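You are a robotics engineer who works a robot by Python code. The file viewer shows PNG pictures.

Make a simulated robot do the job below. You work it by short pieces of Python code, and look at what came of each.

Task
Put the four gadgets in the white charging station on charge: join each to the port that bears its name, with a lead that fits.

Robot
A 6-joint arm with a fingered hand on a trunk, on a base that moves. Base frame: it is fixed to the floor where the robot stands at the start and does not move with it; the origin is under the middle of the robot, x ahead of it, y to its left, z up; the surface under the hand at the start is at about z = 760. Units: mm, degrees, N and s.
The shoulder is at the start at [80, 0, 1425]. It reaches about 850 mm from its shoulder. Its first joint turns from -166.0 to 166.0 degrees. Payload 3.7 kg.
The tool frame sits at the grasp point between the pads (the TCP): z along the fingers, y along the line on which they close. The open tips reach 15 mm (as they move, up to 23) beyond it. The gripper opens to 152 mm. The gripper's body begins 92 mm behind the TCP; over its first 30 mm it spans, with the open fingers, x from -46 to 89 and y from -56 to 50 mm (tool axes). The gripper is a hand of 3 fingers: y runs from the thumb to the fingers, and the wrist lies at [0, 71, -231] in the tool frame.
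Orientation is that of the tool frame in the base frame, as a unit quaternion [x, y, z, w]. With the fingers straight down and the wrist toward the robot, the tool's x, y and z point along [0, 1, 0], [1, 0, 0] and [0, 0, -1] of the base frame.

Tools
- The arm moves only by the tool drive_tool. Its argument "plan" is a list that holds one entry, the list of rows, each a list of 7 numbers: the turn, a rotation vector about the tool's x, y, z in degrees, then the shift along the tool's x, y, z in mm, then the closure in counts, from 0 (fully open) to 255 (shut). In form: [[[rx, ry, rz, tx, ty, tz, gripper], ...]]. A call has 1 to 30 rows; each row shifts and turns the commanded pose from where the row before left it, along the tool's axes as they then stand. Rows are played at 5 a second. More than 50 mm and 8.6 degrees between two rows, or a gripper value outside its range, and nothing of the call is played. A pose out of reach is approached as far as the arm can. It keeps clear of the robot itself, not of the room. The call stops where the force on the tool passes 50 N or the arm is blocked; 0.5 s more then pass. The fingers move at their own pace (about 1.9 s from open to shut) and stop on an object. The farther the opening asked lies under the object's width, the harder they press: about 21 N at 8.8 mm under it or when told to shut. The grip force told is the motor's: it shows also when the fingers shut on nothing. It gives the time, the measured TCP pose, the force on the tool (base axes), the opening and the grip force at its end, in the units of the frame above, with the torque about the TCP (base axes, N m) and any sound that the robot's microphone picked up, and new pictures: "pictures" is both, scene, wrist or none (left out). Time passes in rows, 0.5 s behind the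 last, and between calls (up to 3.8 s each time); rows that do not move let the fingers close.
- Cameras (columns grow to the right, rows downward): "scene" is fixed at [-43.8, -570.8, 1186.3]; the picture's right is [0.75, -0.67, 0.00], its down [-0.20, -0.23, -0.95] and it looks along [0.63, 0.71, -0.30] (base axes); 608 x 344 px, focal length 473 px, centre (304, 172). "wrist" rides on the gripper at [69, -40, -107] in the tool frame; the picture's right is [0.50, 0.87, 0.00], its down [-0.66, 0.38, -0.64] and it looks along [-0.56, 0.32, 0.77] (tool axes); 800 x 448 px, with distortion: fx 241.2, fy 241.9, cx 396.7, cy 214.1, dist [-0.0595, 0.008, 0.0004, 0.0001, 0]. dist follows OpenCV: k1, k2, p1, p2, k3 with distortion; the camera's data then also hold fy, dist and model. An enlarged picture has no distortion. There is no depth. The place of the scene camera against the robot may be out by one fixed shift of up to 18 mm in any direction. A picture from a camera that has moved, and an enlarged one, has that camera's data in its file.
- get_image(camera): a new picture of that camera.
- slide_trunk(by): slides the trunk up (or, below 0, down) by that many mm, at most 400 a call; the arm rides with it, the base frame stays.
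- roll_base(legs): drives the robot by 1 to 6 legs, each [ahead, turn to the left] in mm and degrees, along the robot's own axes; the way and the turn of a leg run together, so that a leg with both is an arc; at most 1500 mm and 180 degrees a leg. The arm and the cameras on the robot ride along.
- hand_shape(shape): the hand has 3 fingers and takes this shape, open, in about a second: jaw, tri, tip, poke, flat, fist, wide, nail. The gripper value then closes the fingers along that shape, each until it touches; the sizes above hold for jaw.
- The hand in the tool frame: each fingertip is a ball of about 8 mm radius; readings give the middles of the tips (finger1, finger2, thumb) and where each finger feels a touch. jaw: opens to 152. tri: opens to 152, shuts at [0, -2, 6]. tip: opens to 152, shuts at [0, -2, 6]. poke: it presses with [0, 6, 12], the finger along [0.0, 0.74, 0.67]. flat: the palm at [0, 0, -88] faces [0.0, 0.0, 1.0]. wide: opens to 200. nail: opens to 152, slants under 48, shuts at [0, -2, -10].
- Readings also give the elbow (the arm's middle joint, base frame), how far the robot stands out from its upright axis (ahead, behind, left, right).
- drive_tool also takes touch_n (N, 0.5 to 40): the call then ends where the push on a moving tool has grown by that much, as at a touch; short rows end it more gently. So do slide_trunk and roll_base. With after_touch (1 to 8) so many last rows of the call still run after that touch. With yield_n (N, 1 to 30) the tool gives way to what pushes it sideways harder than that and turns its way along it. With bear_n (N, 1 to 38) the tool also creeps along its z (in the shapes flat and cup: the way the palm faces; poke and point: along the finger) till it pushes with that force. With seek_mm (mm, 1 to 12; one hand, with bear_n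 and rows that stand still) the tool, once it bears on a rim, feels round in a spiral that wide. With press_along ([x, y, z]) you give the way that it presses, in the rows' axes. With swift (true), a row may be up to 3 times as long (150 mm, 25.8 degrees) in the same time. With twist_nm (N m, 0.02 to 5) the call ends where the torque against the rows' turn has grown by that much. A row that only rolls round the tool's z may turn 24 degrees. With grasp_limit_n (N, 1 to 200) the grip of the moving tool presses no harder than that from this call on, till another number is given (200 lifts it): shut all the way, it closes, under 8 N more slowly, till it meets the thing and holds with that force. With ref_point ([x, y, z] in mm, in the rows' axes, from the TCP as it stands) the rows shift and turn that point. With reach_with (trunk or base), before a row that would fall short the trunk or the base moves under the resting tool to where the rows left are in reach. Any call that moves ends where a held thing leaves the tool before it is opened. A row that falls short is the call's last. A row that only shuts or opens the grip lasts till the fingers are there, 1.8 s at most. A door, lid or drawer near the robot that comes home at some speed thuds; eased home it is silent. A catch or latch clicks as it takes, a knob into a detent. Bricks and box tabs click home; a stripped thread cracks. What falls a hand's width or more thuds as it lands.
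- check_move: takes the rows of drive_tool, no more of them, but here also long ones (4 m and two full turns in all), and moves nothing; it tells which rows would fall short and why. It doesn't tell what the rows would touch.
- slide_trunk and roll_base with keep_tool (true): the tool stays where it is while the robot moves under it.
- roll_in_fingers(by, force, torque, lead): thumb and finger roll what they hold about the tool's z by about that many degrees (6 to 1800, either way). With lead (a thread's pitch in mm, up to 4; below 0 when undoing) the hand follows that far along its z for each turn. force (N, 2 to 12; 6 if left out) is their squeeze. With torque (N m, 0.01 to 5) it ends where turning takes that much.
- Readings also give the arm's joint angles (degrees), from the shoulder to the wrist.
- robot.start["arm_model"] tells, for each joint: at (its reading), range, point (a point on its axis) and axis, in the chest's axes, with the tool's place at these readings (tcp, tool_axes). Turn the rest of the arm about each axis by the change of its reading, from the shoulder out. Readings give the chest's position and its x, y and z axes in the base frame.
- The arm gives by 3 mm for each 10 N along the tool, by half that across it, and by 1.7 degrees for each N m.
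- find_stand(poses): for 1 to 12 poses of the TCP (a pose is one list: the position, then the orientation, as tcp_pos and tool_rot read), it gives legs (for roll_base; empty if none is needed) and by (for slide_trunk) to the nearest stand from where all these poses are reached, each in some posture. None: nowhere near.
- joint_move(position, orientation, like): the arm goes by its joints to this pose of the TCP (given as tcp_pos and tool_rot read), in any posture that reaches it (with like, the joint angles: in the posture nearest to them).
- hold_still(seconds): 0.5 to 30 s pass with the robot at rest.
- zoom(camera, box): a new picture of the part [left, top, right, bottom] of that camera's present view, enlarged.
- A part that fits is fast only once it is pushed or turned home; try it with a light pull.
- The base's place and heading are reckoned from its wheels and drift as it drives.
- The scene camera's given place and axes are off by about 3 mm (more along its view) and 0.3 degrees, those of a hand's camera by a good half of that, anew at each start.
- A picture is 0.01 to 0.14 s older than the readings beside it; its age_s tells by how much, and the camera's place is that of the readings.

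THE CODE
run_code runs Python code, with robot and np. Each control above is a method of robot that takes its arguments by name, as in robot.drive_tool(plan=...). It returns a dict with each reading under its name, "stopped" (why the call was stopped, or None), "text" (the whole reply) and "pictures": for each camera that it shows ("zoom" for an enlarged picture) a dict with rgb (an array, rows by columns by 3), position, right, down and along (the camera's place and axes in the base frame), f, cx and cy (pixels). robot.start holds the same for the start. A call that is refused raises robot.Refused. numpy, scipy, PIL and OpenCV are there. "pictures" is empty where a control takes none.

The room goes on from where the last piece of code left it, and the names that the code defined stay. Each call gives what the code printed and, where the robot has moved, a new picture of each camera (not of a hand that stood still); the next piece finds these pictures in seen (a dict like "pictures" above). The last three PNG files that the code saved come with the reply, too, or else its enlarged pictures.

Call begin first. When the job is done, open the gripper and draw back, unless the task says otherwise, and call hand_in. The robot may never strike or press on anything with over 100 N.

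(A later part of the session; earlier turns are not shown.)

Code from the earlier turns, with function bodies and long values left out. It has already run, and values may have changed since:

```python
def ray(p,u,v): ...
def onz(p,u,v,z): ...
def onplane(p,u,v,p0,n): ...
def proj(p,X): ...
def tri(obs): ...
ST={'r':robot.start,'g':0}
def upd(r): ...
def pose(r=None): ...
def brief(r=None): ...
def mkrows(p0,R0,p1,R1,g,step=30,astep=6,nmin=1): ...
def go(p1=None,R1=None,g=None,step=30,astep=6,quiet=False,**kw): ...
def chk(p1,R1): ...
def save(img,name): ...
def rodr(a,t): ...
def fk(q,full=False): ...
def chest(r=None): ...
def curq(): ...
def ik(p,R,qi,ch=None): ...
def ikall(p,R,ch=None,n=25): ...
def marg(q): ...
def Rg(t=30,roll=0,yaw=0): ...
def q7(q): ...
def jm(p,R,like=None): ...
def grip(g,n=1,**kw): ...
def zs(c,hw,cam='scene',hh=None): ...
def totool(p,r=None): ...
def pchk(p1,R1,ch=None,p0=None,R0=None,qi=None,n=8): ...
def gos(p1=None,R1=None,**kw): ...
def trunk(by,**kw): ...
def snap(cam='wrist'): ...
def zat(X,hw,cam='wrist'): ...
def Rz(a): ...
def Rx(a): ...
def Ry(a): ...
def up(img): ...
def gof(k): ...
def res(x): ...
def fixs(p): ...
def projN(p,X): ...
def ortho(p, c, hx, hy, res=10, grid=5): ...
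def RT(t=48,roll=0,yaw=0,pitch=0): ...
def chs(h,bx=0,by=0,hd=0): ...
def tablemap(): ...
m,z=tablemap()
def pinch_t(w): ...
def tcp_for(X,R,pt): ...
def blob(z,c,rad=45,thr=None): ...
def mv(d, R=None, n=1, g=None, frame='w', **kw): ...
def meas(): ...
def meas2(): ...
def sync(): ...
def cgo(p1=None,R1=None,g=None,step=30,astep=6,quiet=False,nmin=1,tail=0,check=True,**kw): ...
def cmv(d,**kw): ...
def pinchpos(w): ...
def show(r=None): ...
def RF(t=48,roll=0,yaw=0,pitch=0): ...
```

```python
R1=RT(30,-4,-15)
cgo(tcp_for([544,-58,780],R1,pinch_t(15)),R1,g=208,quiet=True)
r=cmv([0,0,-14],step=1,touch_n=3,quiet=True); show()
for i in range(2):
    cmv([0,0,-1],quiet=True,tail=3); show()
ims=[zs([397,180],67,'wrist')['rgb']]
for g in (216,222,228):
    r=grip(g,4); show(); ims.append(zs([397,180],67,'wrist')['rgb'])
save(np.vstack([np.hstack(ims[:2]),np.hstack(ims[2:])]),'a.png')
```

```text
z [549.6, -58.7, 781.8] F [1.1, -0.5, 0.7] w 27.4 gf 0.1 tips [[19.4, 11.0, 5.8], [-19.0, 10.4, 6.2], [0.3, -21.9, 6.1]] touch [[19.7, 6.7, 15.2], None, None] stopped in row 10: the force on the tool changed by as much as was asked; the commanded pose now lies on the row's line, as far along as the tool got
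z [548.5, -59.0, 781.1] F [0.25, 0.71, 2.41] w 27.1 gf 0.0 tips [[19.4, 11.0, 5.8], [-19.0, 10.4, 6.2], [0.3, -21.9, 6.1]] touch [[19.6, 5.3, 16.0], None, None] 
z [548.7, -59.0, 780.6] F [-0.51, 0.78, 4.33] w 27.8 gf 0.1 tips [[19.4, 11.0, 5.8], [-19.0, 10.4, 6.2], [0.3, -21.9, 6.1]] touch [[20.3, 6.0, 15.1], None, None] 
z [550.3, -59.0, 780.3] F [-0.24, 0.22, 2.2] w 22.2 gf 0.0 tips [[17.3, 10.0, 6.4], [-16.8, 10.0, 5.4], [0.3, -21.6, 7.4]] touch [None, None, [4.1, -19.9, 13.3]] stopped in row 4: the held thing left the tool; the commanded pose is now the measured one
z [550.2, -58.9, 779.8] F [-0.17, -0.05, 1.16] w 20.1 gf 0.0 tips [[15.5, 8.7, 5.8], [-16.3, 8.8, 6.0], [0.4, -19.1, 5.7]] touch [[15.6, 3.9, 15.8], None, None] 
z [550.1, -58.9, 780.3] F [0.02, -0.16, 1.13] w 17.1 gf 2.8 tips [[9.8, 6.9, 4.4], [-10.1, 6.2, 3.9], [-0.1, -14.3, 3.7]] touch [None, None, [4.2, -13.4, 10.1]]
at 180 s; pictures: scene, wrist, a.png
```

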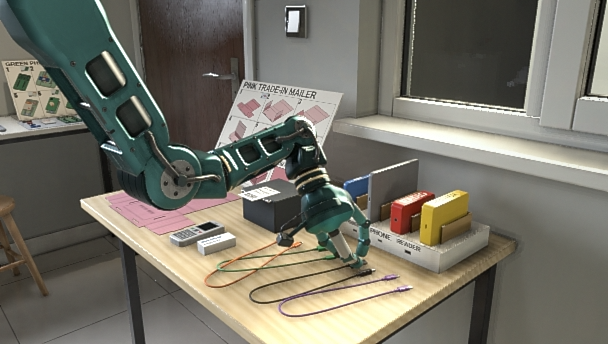

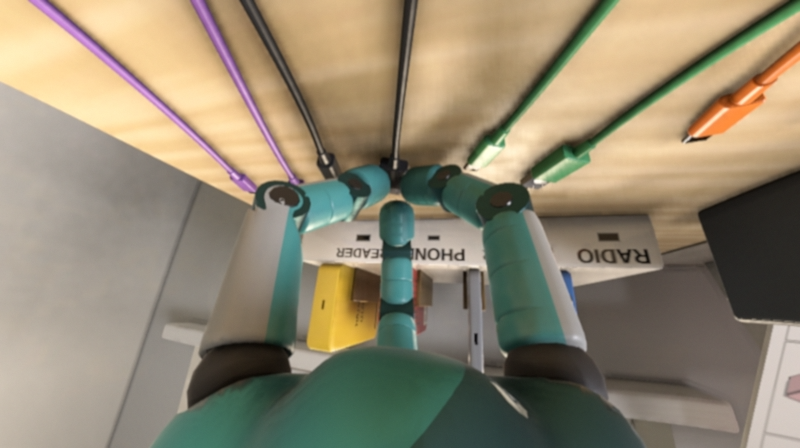

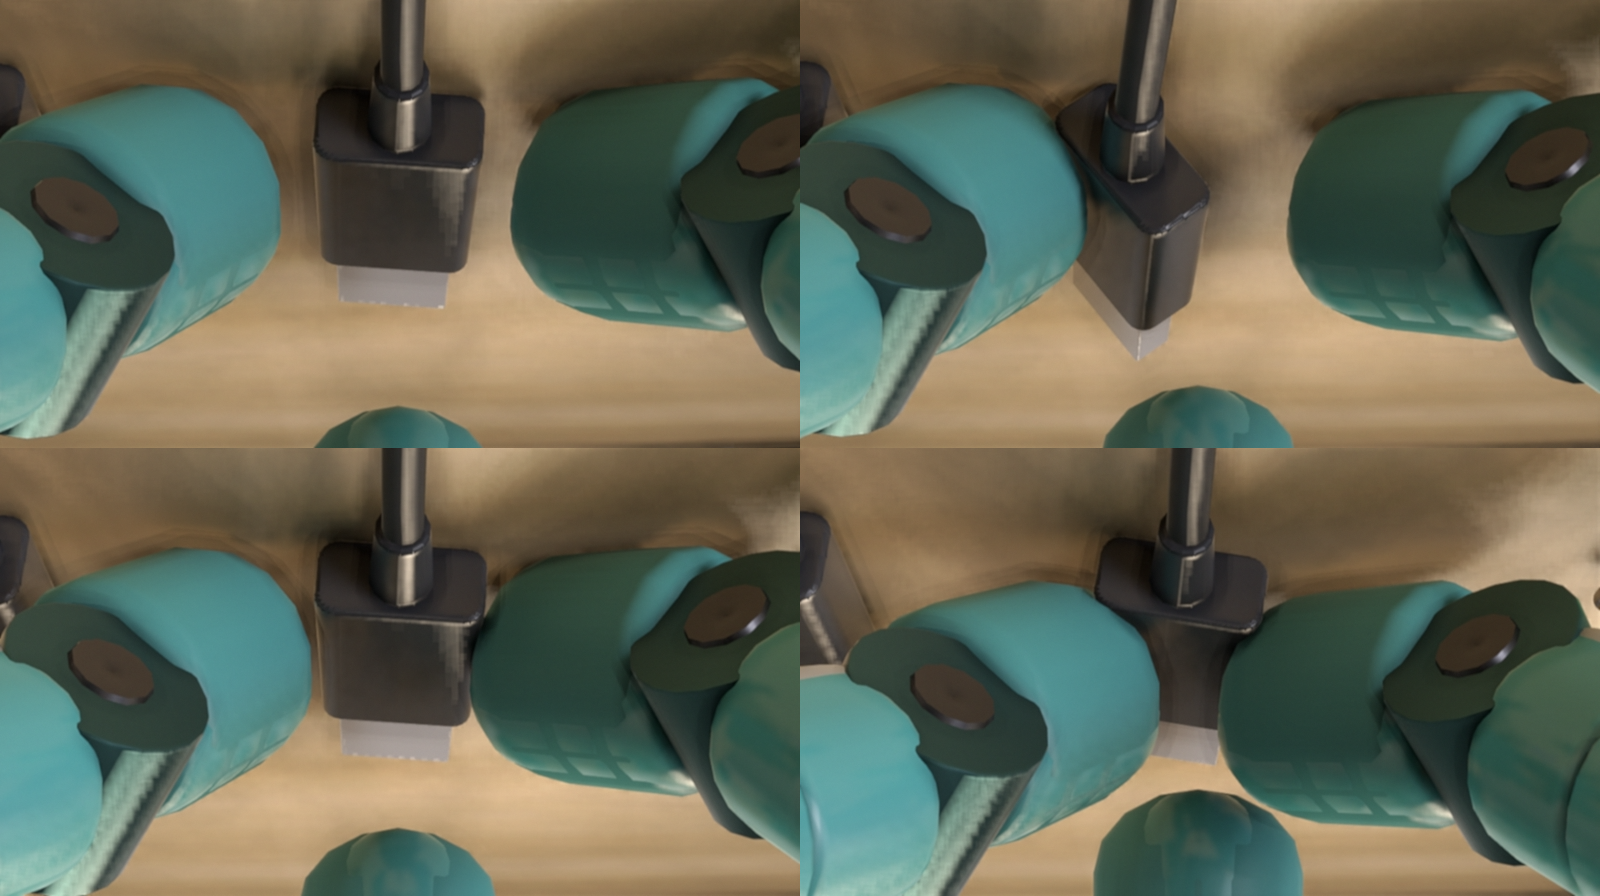

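```python
grip(200,2); cmv([0,0,40],quiet=True)
for h in (1470,1420,1370):
    for nm,R in (('std',Rg(0,0,-15)),('T2',RT(0,0,-15)),('TT',RF(0,0,-15))):
        for p in ([548,-57,765],[548,-57,830]):
            q,e=ik(p,R,[0,30,60,-30,-90,-90],chs(h)); print(h,nm,p,q.round(),round(e))
```

```text
1470 std [548, -57, 765] [ -1.  39.  14. -42. -65. -52.] 62
1470 std [548, -57, 830] [ -1.  44.  13. -40. -72. -56.] 24
1470 T2 [548, -57, 765] [  1.  40.  13. -28. -77. -34.] 80
1470 T2 [548, -57, 830] [  1.  45.  13. -27. -84. -37.] 43
1470 TT [548, -57, 765] [   6.   34.   13.  -40.   -9. -133.] 14
1470 TT [548, -57, 830] [   6.   22.   52.  -11.  -35. -164.] 0
1420 std [548, -57, 765] [ -1.  42.  13. -40. -70. -55.] 32
1420 std [548, -57, 830] [ -1.  43.  24. -39. -82. -63.] 0
1420 T2 [548, -57, 765] [  1.  44.  13. -28. -83. -36.] 51
1420 T2 [548, -57, 830] [  1.  49.  13. -27. -90. -39.] 19
1420 TT [548, -57, 765] [   6.   24.   45.  -12.  -30. -162.] 0
1420 TT [548, -57, 830] [   6.   19.   69.   -8.  -48. -167.] 0
1370 std [548, -57, 765] [ -1.  46.  13. -39. -76. -58.] 6
1370 std [548, -57, 830] [ -1.  36.  50. -38. -97. -75.] 0
1370 T2 [548, -57, 765] [  1.  48.  13. -27. -89. -38.] 26
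1370 T2 [548, -57, 830] [   1.   48.   26.  -28. -103.  -45.] 0
1370 TT [548, -57, 765] [   6.   19.   65.   -9.  -44. -166.] 0
1370 TT [548, -57, 830] [   6.   18.   81.   -7.  -59. -169.] 0
at 182 s; pictures: scene, wrist
```

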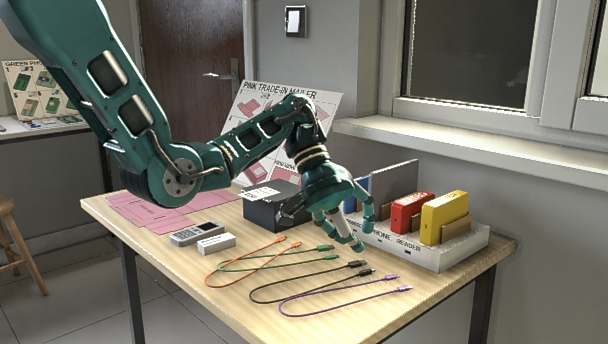

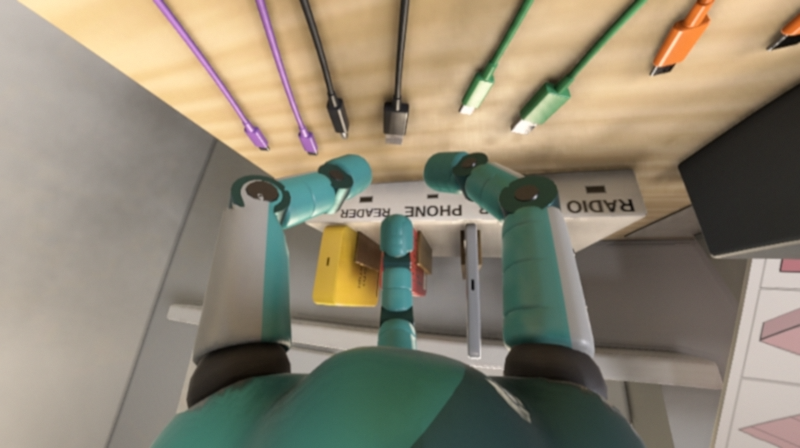

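```python
R1=RT(28,-2.5,-12)
cgo(tcp_for([535,-94.5,783],R1,pinch_t(10)),R1,g=214)
z1=zs([397,170],67,'wrist'); z2=zs(proj(fixs(snap('scene')),[535,-95,775]),51)
```

```text
t 182.8 stop: None | p [539.4 -93.5 791.2] | F [0.1, -0.7, 0.3] T [-0.03, -0.04, 0.01] | w 25.7 gf 0.0 | q [1.2, 17.2, 0.0, 85.5, -37.6, -102.0, -49.0]
    {'fingertips': [[16.3, 9.4, 4.7], [-14.9, 8.5, 4.6], [0.4, -19.0, 5.0]], "joints allow a turn about the tool's z of": [40.0, -110.0]}
    read-cmd [ 0.34  1.46 -0.75] [-0.05 -0.2  -0.05]
at 183 s; pictures: scene, wrist, 300_zoom.png, 302_zoom.png
```

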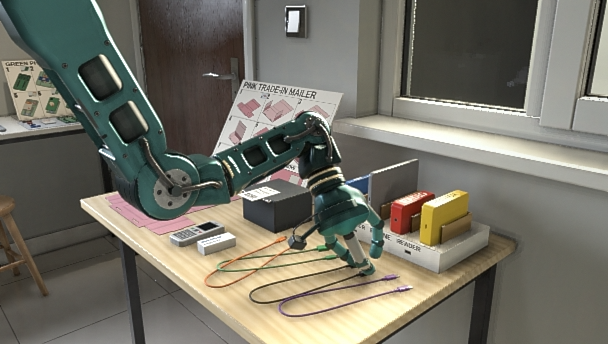

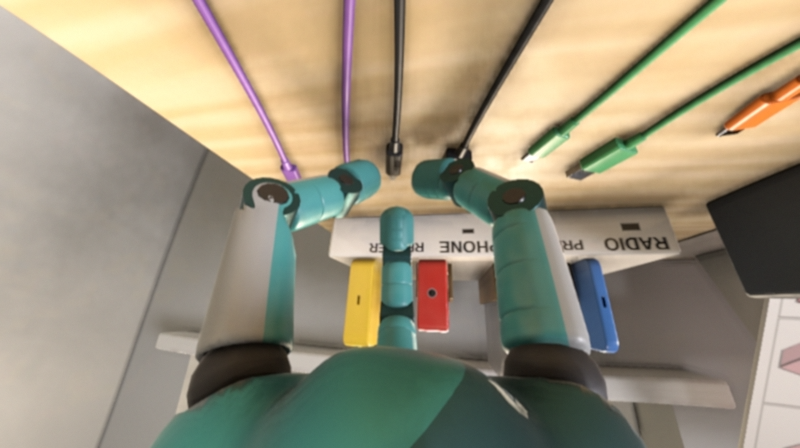

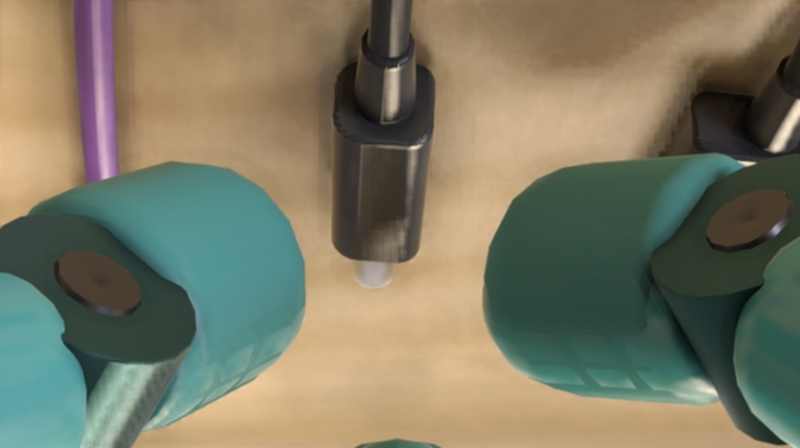

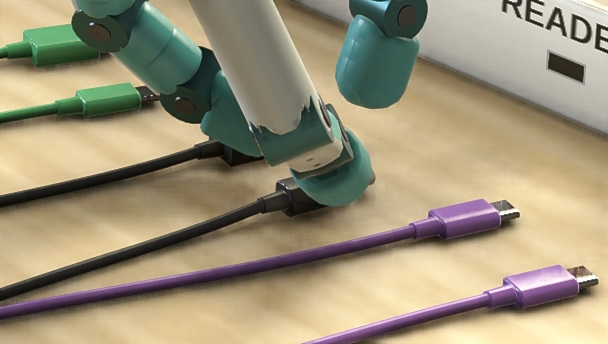

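```python
cmv([0,-1,-6],tail=3,quiet=True); show()
r=cmv([0,0,-12],step=.7,touch_n=2.5,quiet=True); show()
cmv([0,0,-.5],quiet=True,tail=3); show()
ims=[zs([397,180],67,'wrist')['rgb']]
r=grip(255,1,grasp_limit_n=4); show(); ims.append(zs([397,180],67,'wrist')['rgb'])
r=grip(255,5); show(); ims.append(zs([397,180],67,'wrist')['rgb'])
cmv([0,0,8],step=2,quiet=True,tail=2); show(); ims.append(zs([397,180],67,'wrist')['rgb'])
save(np.vstack([np.hstack(ims[:2]),np.hstack(ims[2:])]),'a.png')
z2=zs(proj(fixs(snap('scene')),[535,-95,775]),51); save(z2['rgb'],'b.png')
```

```text
z [539.0, -96.0, 786.4] F [0.22, -0.13, 0.19] w 24.2 gf 0.0 tips [[17.2, 9.7, 5.7], [-17.1, 9.7, 5.9], [0.5, -20.8, 5.9]] touch None 
z [538.5, -95.9, 780.8] F [-0.3, 0.8, 1.9] w 23.9 gf 0.1 tips [[17.2, 9.7, 5.7], [-17.1, 9.7, 5.9], [0.5, -20.8, 5.9]] touch [[18.7, 4.7, 16.3], None, None] stopped in row 12: the force on the tool changed by as much as was asked; the commanded pose now lies on the row's line, as far along as the tool got
z [538.5, -96.1, 780.9] F [-0.19, -0.55, 1.47] w 23.9 gf 0.1 tips [[17.2, 9.7, 5.7], [-17.1, 9.7, 5.9], [0.5, -20.8, 5.9]] touch [[18.5, 4.9, 15.9], None, None] 
z [538.7, -95.9, 780.5] F [-0.01, -0.13, 0.64] w 3.7 gf 4.2 tips [[10.4, 6.5, 6.1], [-5.1, 2.7, 4.9], [-0.3, -10.4, 6.2]] touch [[8.0, -0.1, 8.3], None, [2.0, -5.5, 9.0]] 
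z [538.5, -96.0, 781.1] F [-0.33, -0.31, 1.62] w 2.9 gf 3.2 tips [[10.4, 6.5, 6.1], [-5.1, 2.7, 4.9], [-0.3, -10.4, 6.2]] touch [[7.0, 0.3, 9.1], None, [2.3, -6.2, 9.5]] 
z [538.7, -95.2, 785.4] F [-0.3, 0.8, 0.4] w 0.0 gf 3.0 tips [[7.3, 3.9, 8.0], [-7.0, 4.1, 7.1], [0.2, -8.0, 8.3]] touch None stopped in row 5: the held thing left the tool; the commanded pose is now the measured one
at 191 s; pictures: scene, wrist, a.png, b.png
```

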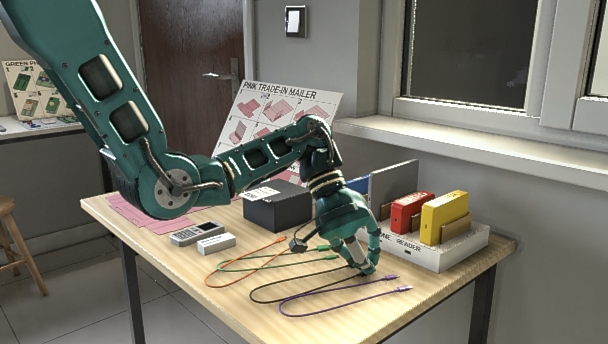

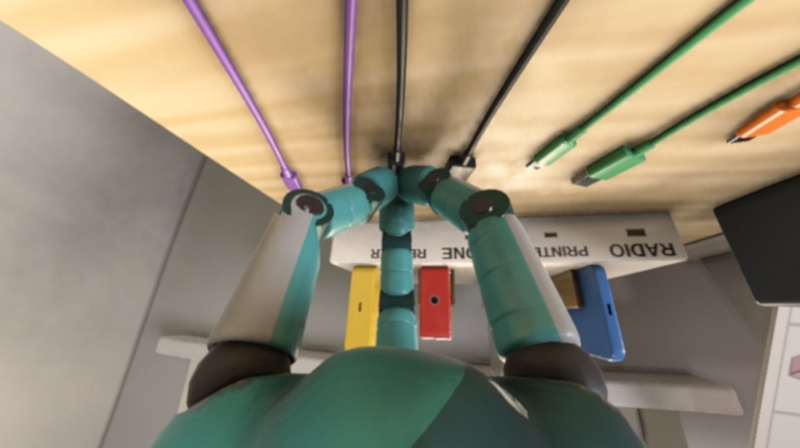

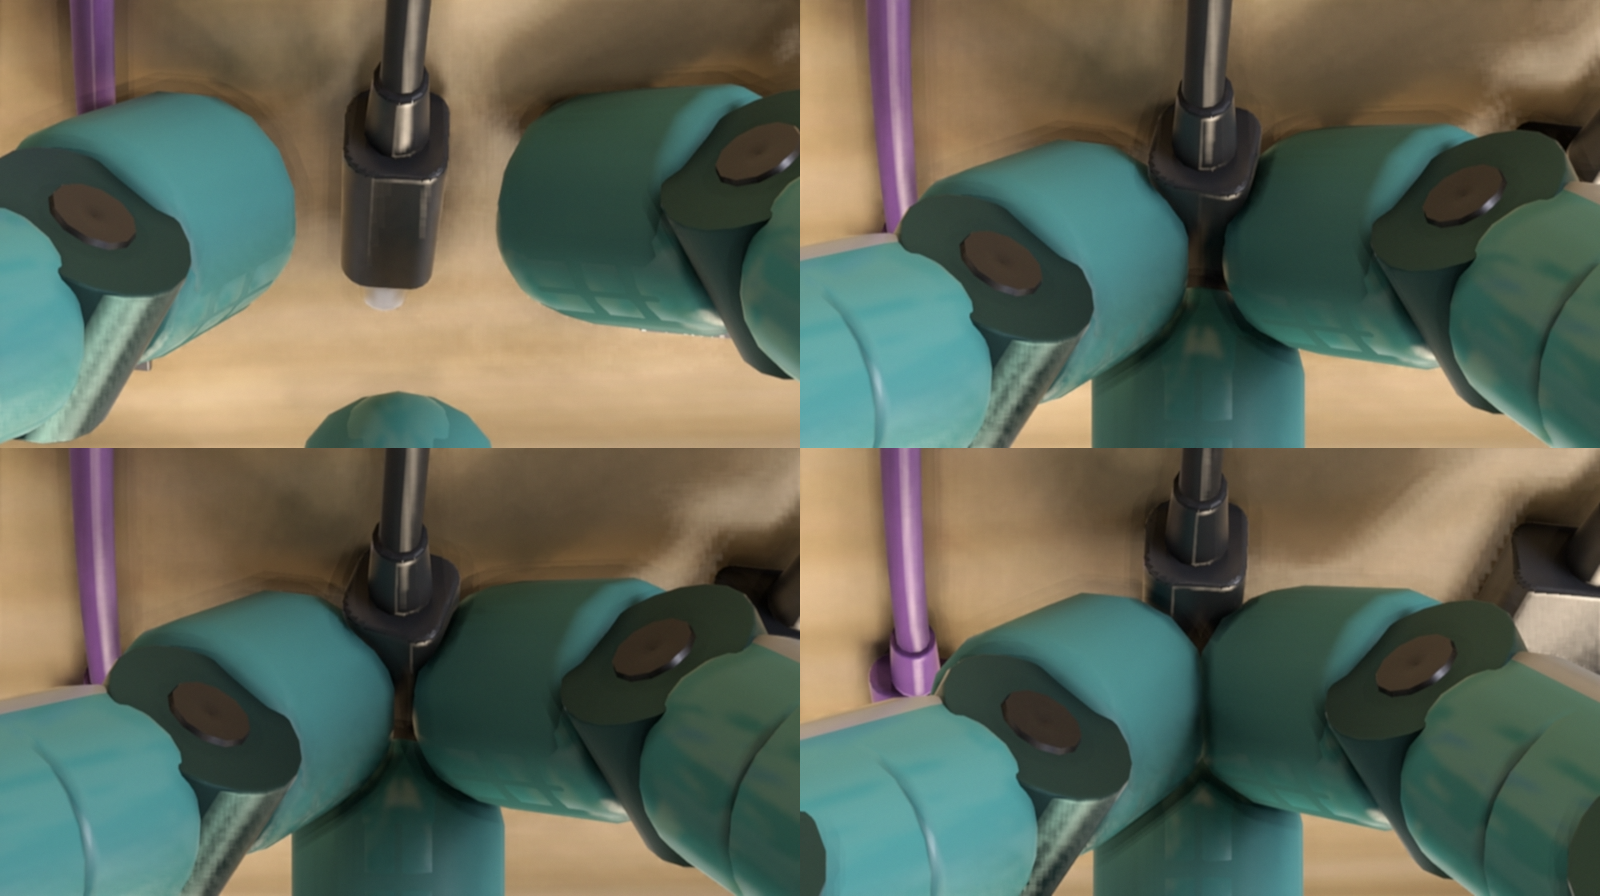

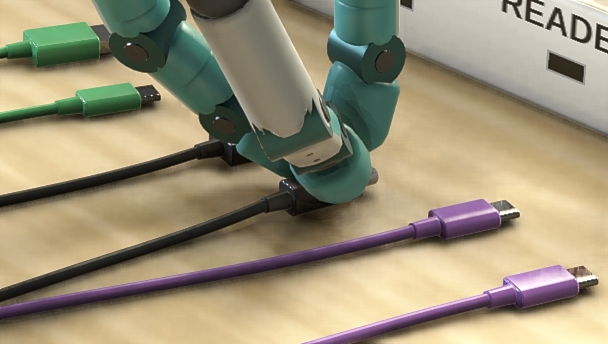

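```python
grip(200,2,grasp_limit_n=200); cmv([-10,0,50],quiet=True)
for h in (1350,1330,1300):
    for p in ([545,-171,761],[545,-171,820],[500,-140,830]):
        q,e=ik(p,Rg(0,0,-20),[0,30,60,-30,-90,-90],chs(h)); print(h,p,q.round(),round(e))
print(pchk([530,-150,830],Rg(0,0,-20)))
```

```text
1350 [545, -171, 761] [ 12.  48.  13. -42. -73. -65.] 7
1350 [545, -171, 820] [ 12.  39.  46. -40. -91. -81.] 0
1350 [500, -140, 830] [   9.   27.   70.  -40. -102.  -87.] 0
1330 [545, -171, 761] [ 12.  45.  25. -40. -80. -71.] 0
1330 [545, -171, 820] [ 12.  38.  52. -40. -96. -84.] 0
1330 [500, -140, 830] [   9.   27.   74.  -41. -106.  -89.] 0
1300 [545, -171, 761] [ 12.  40.  43. -40. -89. -79.] 0
1300 [545, -171, 820] [  12.   38.   60.  -40. -101.  -89.] 0
1300 [500, -140, 830] [   9.   28.   80.  -42. -110.  -94.] 0
(array([   9.96,   33.66,   69.12,  -41.24, -106.19,  -90.72]), np.float64(5.222748319425648), np.float64(1.0678026300226748e-11))
at 193 s; pictures: scene, wrist
```

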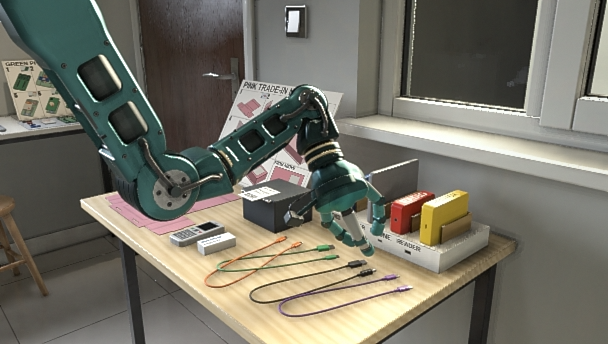

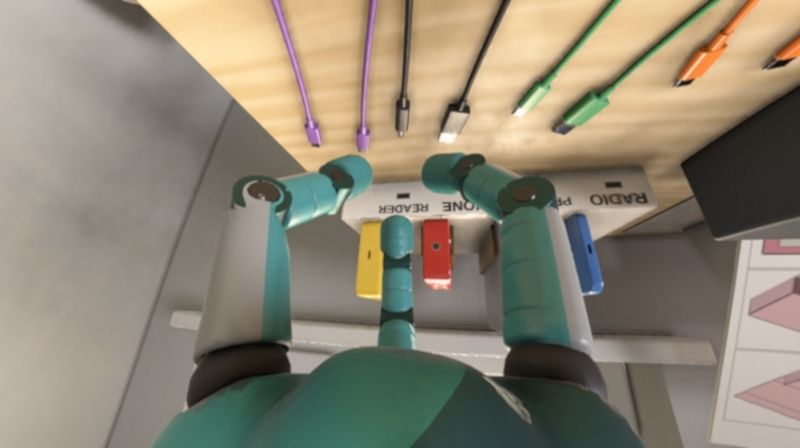

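```python
R1=Rg(0,0,-20)
cgo([515,-165,825],R1,quiet=True)
r=upd(robot.hand_shape(shape='nail')); r=grip(222,5); show()
cgo([490,-185,775],R1,quiet=True)
r=cmv([0,0,-22],step=1,touch_n=2.5,quiet=True); show()
cmv([0,0,-1.5],quiet=True,tail=3); show()
z1=zs([397,200],100,'wrist'); z2=zs(proj(fixs(snap('scene')),[490,-185,775]),51)
```

```text
z [515.5, -167.7, 825.2] F [0.05, -0.2, -0.08] w 19.6 gf 0.0 tips [[16.4, 9.1, -9.8], [-16.0, 9.0, -9.9], [0.5, -19.4, -9.1]] touch None 
z [490.4, -184.9, 759.0] F [0.1, -0.5, 0.7] w 19.3 gf 0.0 tips [[16.4, 9.1, -9.8], [-16.0, 9.0, -9.9], [-0.5, -17.9, -10.0]] touch [None, None, [0.0, -18.5, -2.8]] stopped in row 20: the force on the tool changed by as much as was asked; the commanded pose now lies on the row's line, as far along as the tool got
z [490.6, -184.9, 758.5] F [-0.13, 0.38, 3.35] w 20.0 gf 0.1 tips [[14.9, 8.8, -10.4], [-16.0, 9.0, -9.9], [-0.5, -17.9, -10.0]] touch [[15.5, 9.4, -2.2], [-15.8, 9.0, -2.2], [0.1, -17.4, -1.8]]
at 206 s; pictures: scene, wrist, 326_zoom.png, 328_zoom.png
```

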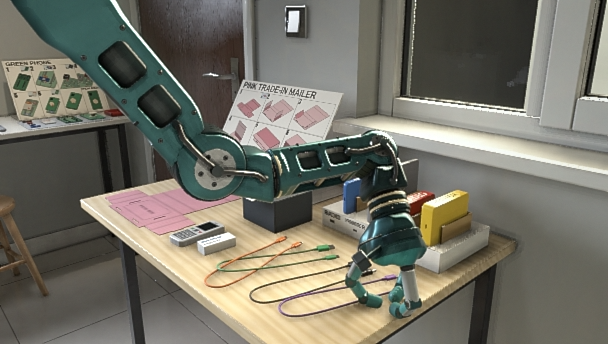

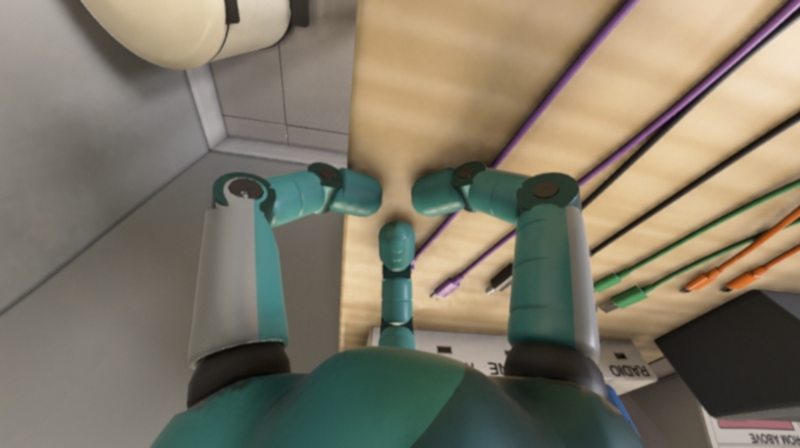

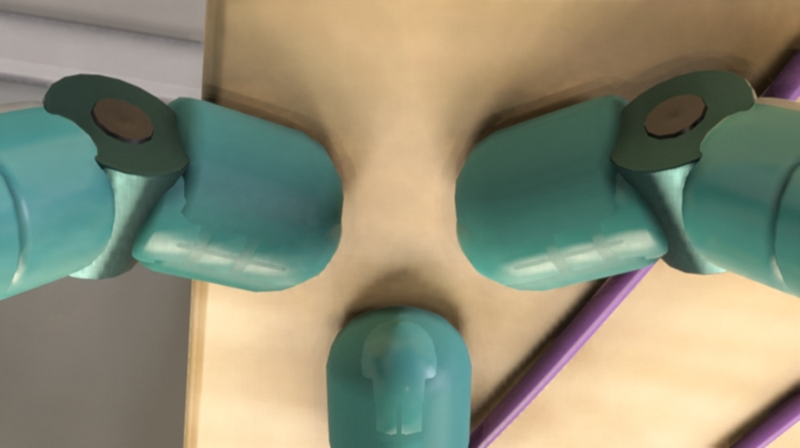

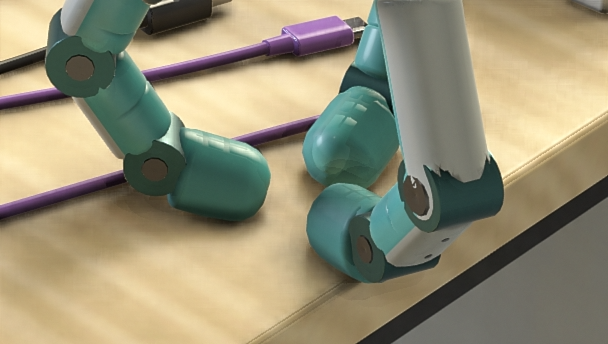

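```python
cmv([0,0,22],quiet=True)
R1=Rg(0,0,-21)
grip(205,3)
cgo(np.array([547.7,-171,772])+R1.apply([0,5,0]),R1,tail=2)
z1=zs([397,200],100,'wrist'); z2=zs(proj(fixs(snap('scene')),[545,-171,775]),51)
```

```text
t 209.3 stop: None | p [ 551.2 -168.3  771.4] | F [-0.2, -0.3, -0.4] T [-0.01, 0.01, 0.0] | w 29.4 gf 0.1 | q [11.4, 40.8, 0.0, 42.9, -39.6, -91.1, -78.5]
    {'mean force': [0.03, 0.24, 0.01], 'fingertips': [[19.8, 12.1, -10.7], [-20.9, 10.8, -10.6], [0.1, -23.8, -10.1]], "joints allow a turn about the tool's z of": [20.0, -80.0]}
    read-cmd [ 1.71 -1.97 -0.6 ] [-0.27 -0.18  0.02]
at 209 s; pictures: scene, wrist, 333_zoom.png, 335_zoom.png
```

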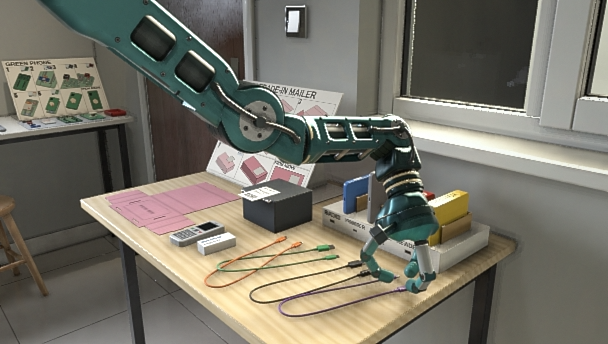

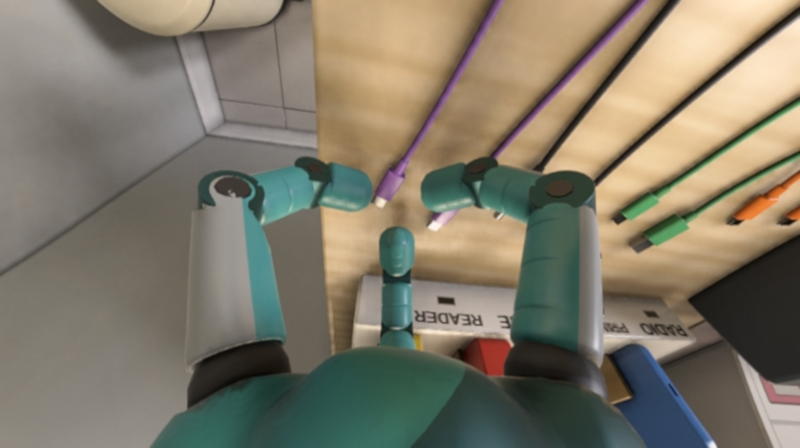

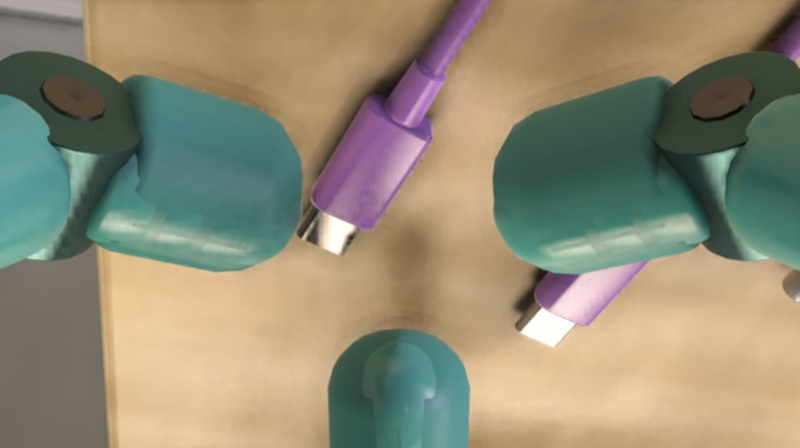

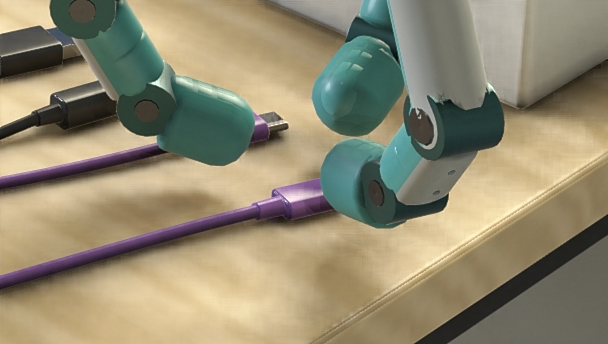

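```python
grip(218,4)
r=cmv([0,0,-16],step=1,touch_n=2.5,quiet=True); show()
r=grip(218,4,bear_n=3); show()
ims=[zs([397,200],80,'wrist')['rgb']]
r=grip(255,3,grasp_limit_n=5,bear_n=3); show(); sync(); ims.append(zs([397,200],80,'wrist')['rgb'])
cmv([0,0,8],step=8,quiet=True,tail=2); show(); ims.append(zs([397,200],80,'wrist')['rgb'])
cmv([0,0,8],step=8,quiet=True,tail=2); show(); ims.append(zs([397,200],80,'wrist')['rgb'])
save(np.vstack([np.hstack(ims[:2]),np.hstack(ims[2:])]),'a.png')
z2=zs(proj(fixs(snap('scene')),[545,-171,775]),51); save(z2['rgb'],'b.png')
```

```text
z [550.7, -166.9, 758.1] F [0.2, 0.3, 0.9] w 22.7 gf 0.1 tips [[16.9, 9.5, -10.4], [-16.5, 10.2, -9.9], [-0.1, -18.8, -9.5]] touch [[16.7, 10.4, -1.5], None, None] stopped in row 16: the force on the tool changed by as much as was asked; the commanded pose now lies on the row's line, as far along as the tool got
z [550.9, -167.0, 757.9] F [-0.57, -0.07, 2.41] w 22.7 gf 0.1 tips [[16.9, 9.5, -10.4], [-16.5, 10.2, -9.9], [-0.1, -18.8, -9.5]] touch [[17.3, 10.2, -2.6], [-16.2, 10.0, -1.9], [-0.6, -18.3, -1.3]] 
z [551.7, -167.5, 759.2] F [0.25, 0.18, 3.49] w 12.2 gf 4.0 tips [[13.8, 8.1, -10.2], [-7.8, 4.3, -9.2], [0.2, -16.6, -10.2]] touch [None, [-8.0, 0.8, -3.6], [-1.3, -10.0, -6.4]] 
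z [550.6, -166.9, 764.9] F [0.0, 0.05, 0.24] w 10.3 gf 4.0 tips [[11.6, 5.9, -10.8], [-8.1, 4.1, -10.0], [0.2, -15.7, -10.0]] touch [[7.8, -1.3, -4.3], [-6.6, -2.4, -4.3], [-0.1, -10.3, -4.0]] 
z [548.3, -167.0, 772.8] F [-0.14, 0.08, -0.04] w 10.4 gf 4.4 tips [[11.6, 5.9, -10.8], [-7.8, 3.3, -11.2], [0.2, -15.7, -10.0]] touch [[9.2, -1.3, -4.3], [-6.1, -1.9, -5.0], [-0.2, -10.1, -4.5]]
at 218 s; pictures: scene, wrist, a.png, b.png
```

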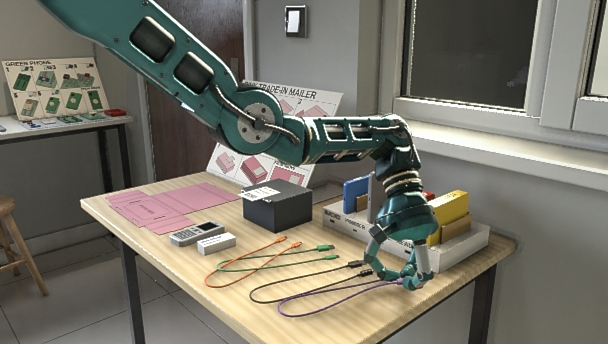

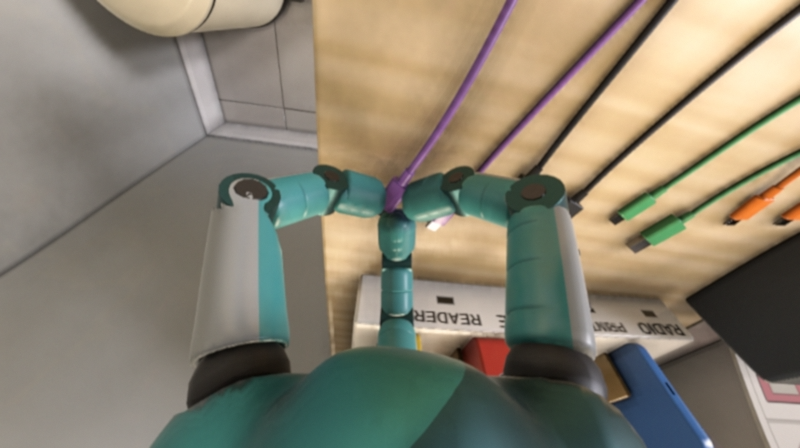

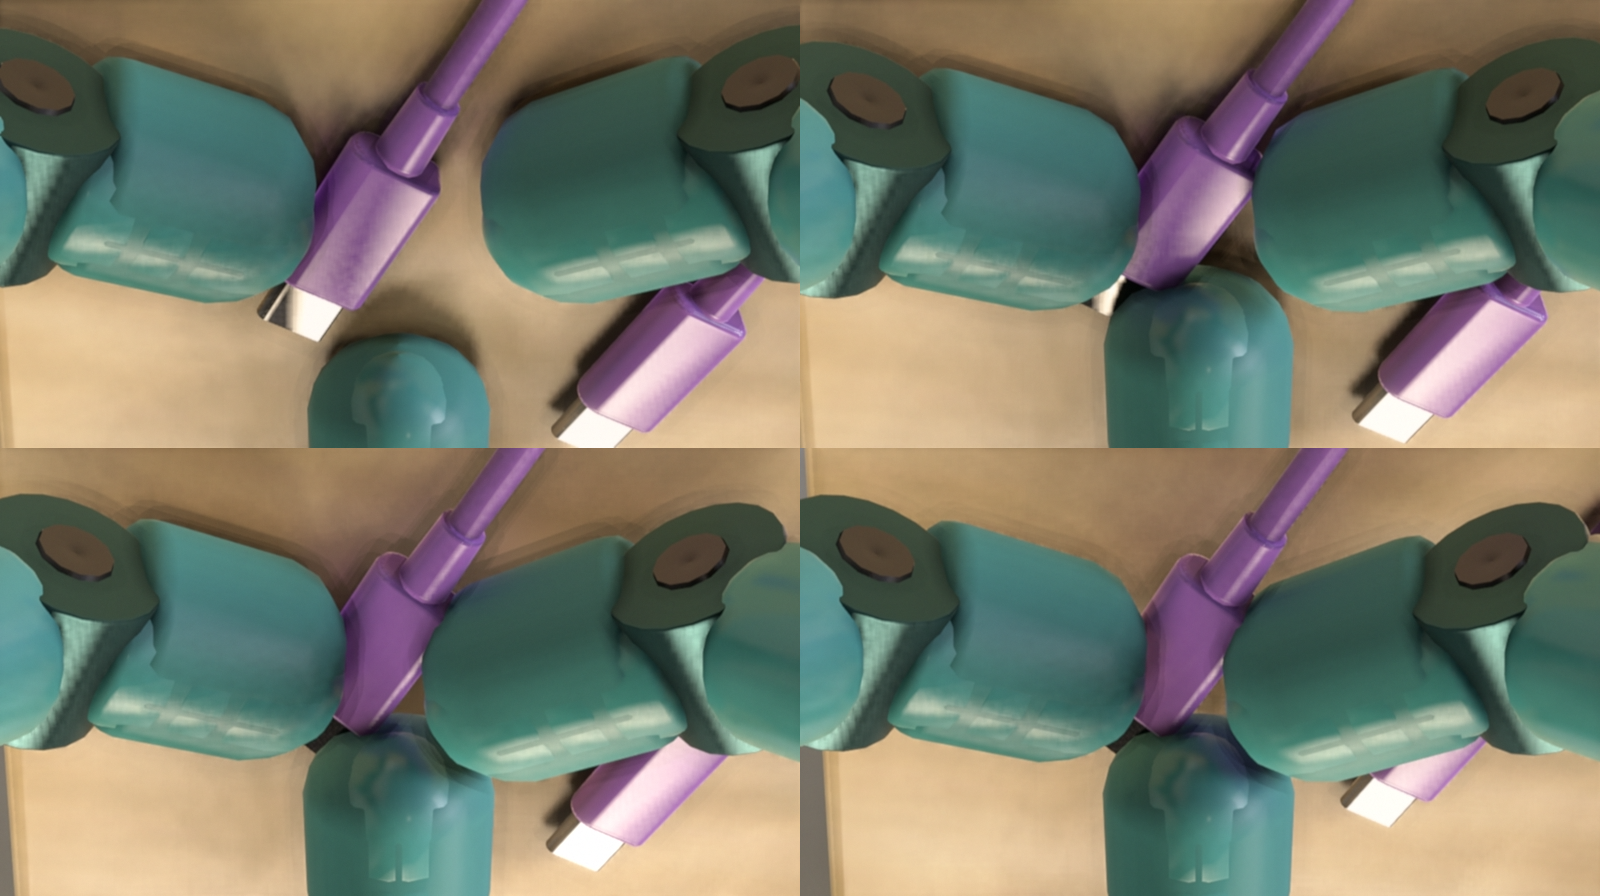

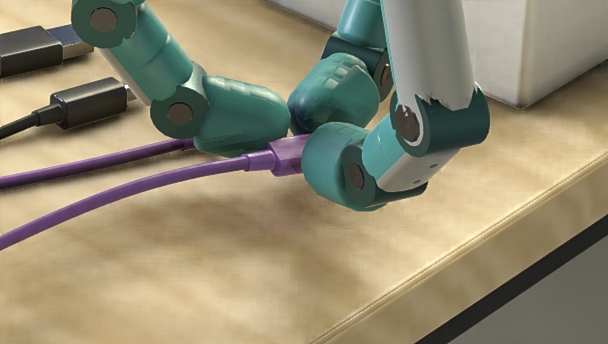

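```python
def R1f(t=70,roll=0,yaw=0,pitch=0): return Rz(yaw)*Ry(-pitch)*Rg(t,roll)*Rz(150)   # finger1 on top
def rep(nm,p,R,h,n=8):
    ss=ikall(p,R,chs(h),n)
    print(nm,h,[(q.round().astype(int).tolist(),'elb',(fk(q,True)[2][2]+[0,0,h]).round().astype(int).tolist(),'wr',(fk(q,True)[2][4]+[0,0,h]).round().astype(int).tolist()) for q in ss])
for h in (1300,1200):
    for yw in (-90,-60):
        rep(f'T1 yaw{yw}',[540,-260,745],R1f(48,0,yw),h)
        rep(f'T2 yaw{yw}',[540,-260,745],RT(40,0,yw),h)
    for y in (83,-114): rep(f'T1 port{y}',[612,y,785],R1f(68),h)
    for y in (50,-147): rep(f'T2 gad{y}',[615,y,840],RT(72,90),h)
```

```text
T1 yaw-90 1300 [([16, 22, 60, -16, -43, 127], 'elb', [234, -43, 996], 'wr', [479, -112, 926]), ([16, 22, 60, 164, 43, -53], 'elb', [234, -43, 996], 'wr', [479, -112, 926])]
T2 yaw-90 1300 []
T1 yaw-60 1300 [([26, 13, 74, 20, -50, 71], 'elb', [180, -49, 976], 'wr', [413, -163, 926])]
T2 yaw-60 1300 []
T1 port83 1300 [([-4, 7, 77, 45, -47, 22], 'elb', [155, 5, 965], 'wr', [411, 22, 904])]
T1 port-114 1300 [([28, 15, 66, 55, -70, -4], 'elb', [188, -57, 979], 'wr', [411, -175, 904])]
T2 gad50 1300 [([10, 7, 77, -128, 54, 146], 'elb', [154, -13, 965], 'wr', [407, -55, 901]), ([10, 7, 77, 52, -54, -34], 'elb', [154, -13, 965], 'wr', [407, -55, 901])]
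T2 gad-147 1300 [([38, 23, 52, 59, -72, -59], 'elb', [213, -103, 1001], 'wr', [407, -252, 901])]
T1 yaw-90 1200 [([16, 20, 84, -12, -65, 121], 'elb', [227, -41, 893], 'wr', [479, -112, 926])]
T2 yaw-90 1200 [([15, 50, 35, -24, -113, 23], 'elb', [353, -73, 1005], 'wr', [601, -139, 944])]
T1 yaw-60 1200 [([26, 13, 95, 16, -70, 79], 'elb', [180, -49, 876], 'wr', [413, -163, 926])]
T2 yaw-60 1200 [([15, 31, 71, -38, -112, -14], 'elb', [279, -55, 926], 'wr', [532, -124, 944])]
T1 port83 1200 [([-4, 6, 100, 35, -64, 39], 'elb', [151, 5, 864], 'wr', [411, 22, 904])]
T1 port-114 1200 [([28, 13, 91, 51, -83, 14], 'elb', [179, -53, 876], 'wr', [411, -175, 904])]
T2 gad50 1200 [([10, 6, 100, 43, -69, -16], 'elb', [149, -12, 864], 'wr', [407, -55, 901])]
T2 gad-147 1200 [([38, 20, 80, 55, -86, -38], 'elb', [198, -91, 891], 'wr', [407, -252, 901])]
at 218 s; pictures: none, as the robot has not moved
```

```python
def fixw(p,r=None):
    return p
cmv([0,0,10],quiet=True)
R1=Rg(0,0,-65)
cgo(np.array([508,-256,775])+R1.apply([0,5,0]),R1,step=12,astep=4,tail=2); show()
m,z=tablemap(); save(m,'a.png')
z2=zs([430,295],85); save(z2['rgb'],'b.png')
```

```text
Traceback (most recent call last):
  File "code43", line 6, in <module>
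    cgo(np.array([508,-256,775])+R1.apply([0,5,0]),R1,step=12,astep=4,tail=2); show()
    ~~~^^^^^^^^^^^^^^^^^^^^^^^^^^^^^^^^^^^^^^^^^^^^^^^^^^^^^^^^^^^^^^^^^^^^^^
  File "code28", line 10, in cgo
    if me>0.5 or mm<0.5: raise Exception(f'unreachable {q} {mm} {me}')
                         ^^^^^^^^^^^^^^^^^^^^^^^^^^^^^^^^^^^^^^^^^^^^^
Exception: unreachable [ 24.29  55.47  13.5  -29.32 -95.56 -45.1 ] 11.497911449531374 10.186797769480961
at 219 s; pictures: scene, wrist
```

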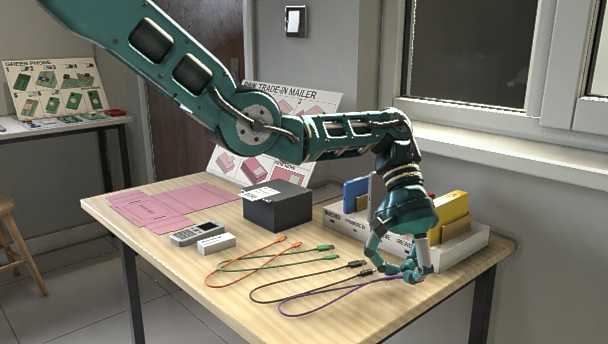

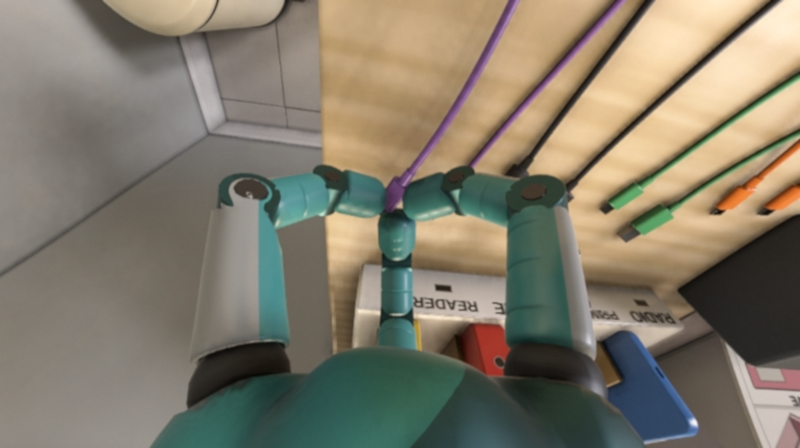

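```python
R1=Rg(0,0,-65); p1=np.array([500,-256,775])+R1.apply([0,5,0])
for h in (1270,1250,1230): print(h,pchk(p1,R1,chs(h)))
def seth(h):
    d=h-ST['r']['chest position'][2]
    if abs(d)>3:
        q,e=ik(*pose(),curq(),chs(h))
        if e>.5 or marg(q)<1: raise Exception(f'trunk {h} not ok {q} {e}')
        r=upd(robot.slide_trunk(by=float(d),keep_tool=True))
        if r['stopped']: print('TRUNK',r['stopped'])
        sync()
seth(1250); show()
cgo(p1,R1,step=12,astep=4,tail=2); show()
m,z=tablemap(); save(m,'a.png')
z2=zs([430,295],85); save(z2['rgb'],'b.png')
```

```text
1270 (array([  24.61,   49.72,   32.42,  -30.98, -107.94,  -52.47]), np.float64(6.889260494079025), np.float64(4.39807030197511e-11))
1250 (array([  24.61,   47.91,   40.65,  -32.25, -113.4 ,  -56.07]), np.float64(1.598234266057034), np.float64(1.4014586135819395e-10))
1230 (array([  24.71,   49.65,   40.52,  -32.81, -115.  ,  -57.45]), np.float64(1.4210854715202004e-14), np.float64(7.154644054627269))
z [550.7, -167.0, 783.6] F [-0.4, 0.6, -0.3] w 10.6 gf 3.8 tips [[13.0, 7.5, -11.6], [-7.8, 5.2, -10.7], [0.2, -15.2, -9.8]] touch [[10.2, -0.2, -6.2], [-6.3, -1.7, -4.9], [0.0, -10.2, -3.0]] 
t 223.9 stop: None | p [ 503.  -253.4  774.8] | F [-0.4, 0.3, 0.0] T [-0.01, 0.0, -0.01] | w 10.2 gf 3.9 | q [24.8, 47.6, 0.0, 41.0, -32.0, -113.6, -56.1]
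    {'mean force': [0.12, -0.05, -0.33], 'fingertips': [[10.7, 7.5, -11.0], [-8.1, 3.9, -9.8], [0.2, -15.2, -9.8]], 'touch': [[11.3, -0.6, -6.1], [-6.4, -2.2, -4.8], [-0.6, -9.6, -3.0]], "joints allow a turn about the tool's z of": [20.0, -110.0]}
    read-cmd [-1.53  0.49 -0.2 ] [ 0.41  0.01 -0.25]
z [503.0, -253.4, 774.8] F [0.12, -0.05, -0.33] w 10.2 gf 3.9 tips [[10.7, 7.5, -11.0], [-8.1, 3.9, -9.8], [0.2, -15.2, -9.8]] touch [[11.3, -0.6, -6.1], [-6.4, -2.2, -4.8], [-0.6, -9.6, -3.0]]
at 224 s; pictures: scene, wrist, a.png, b.png
```

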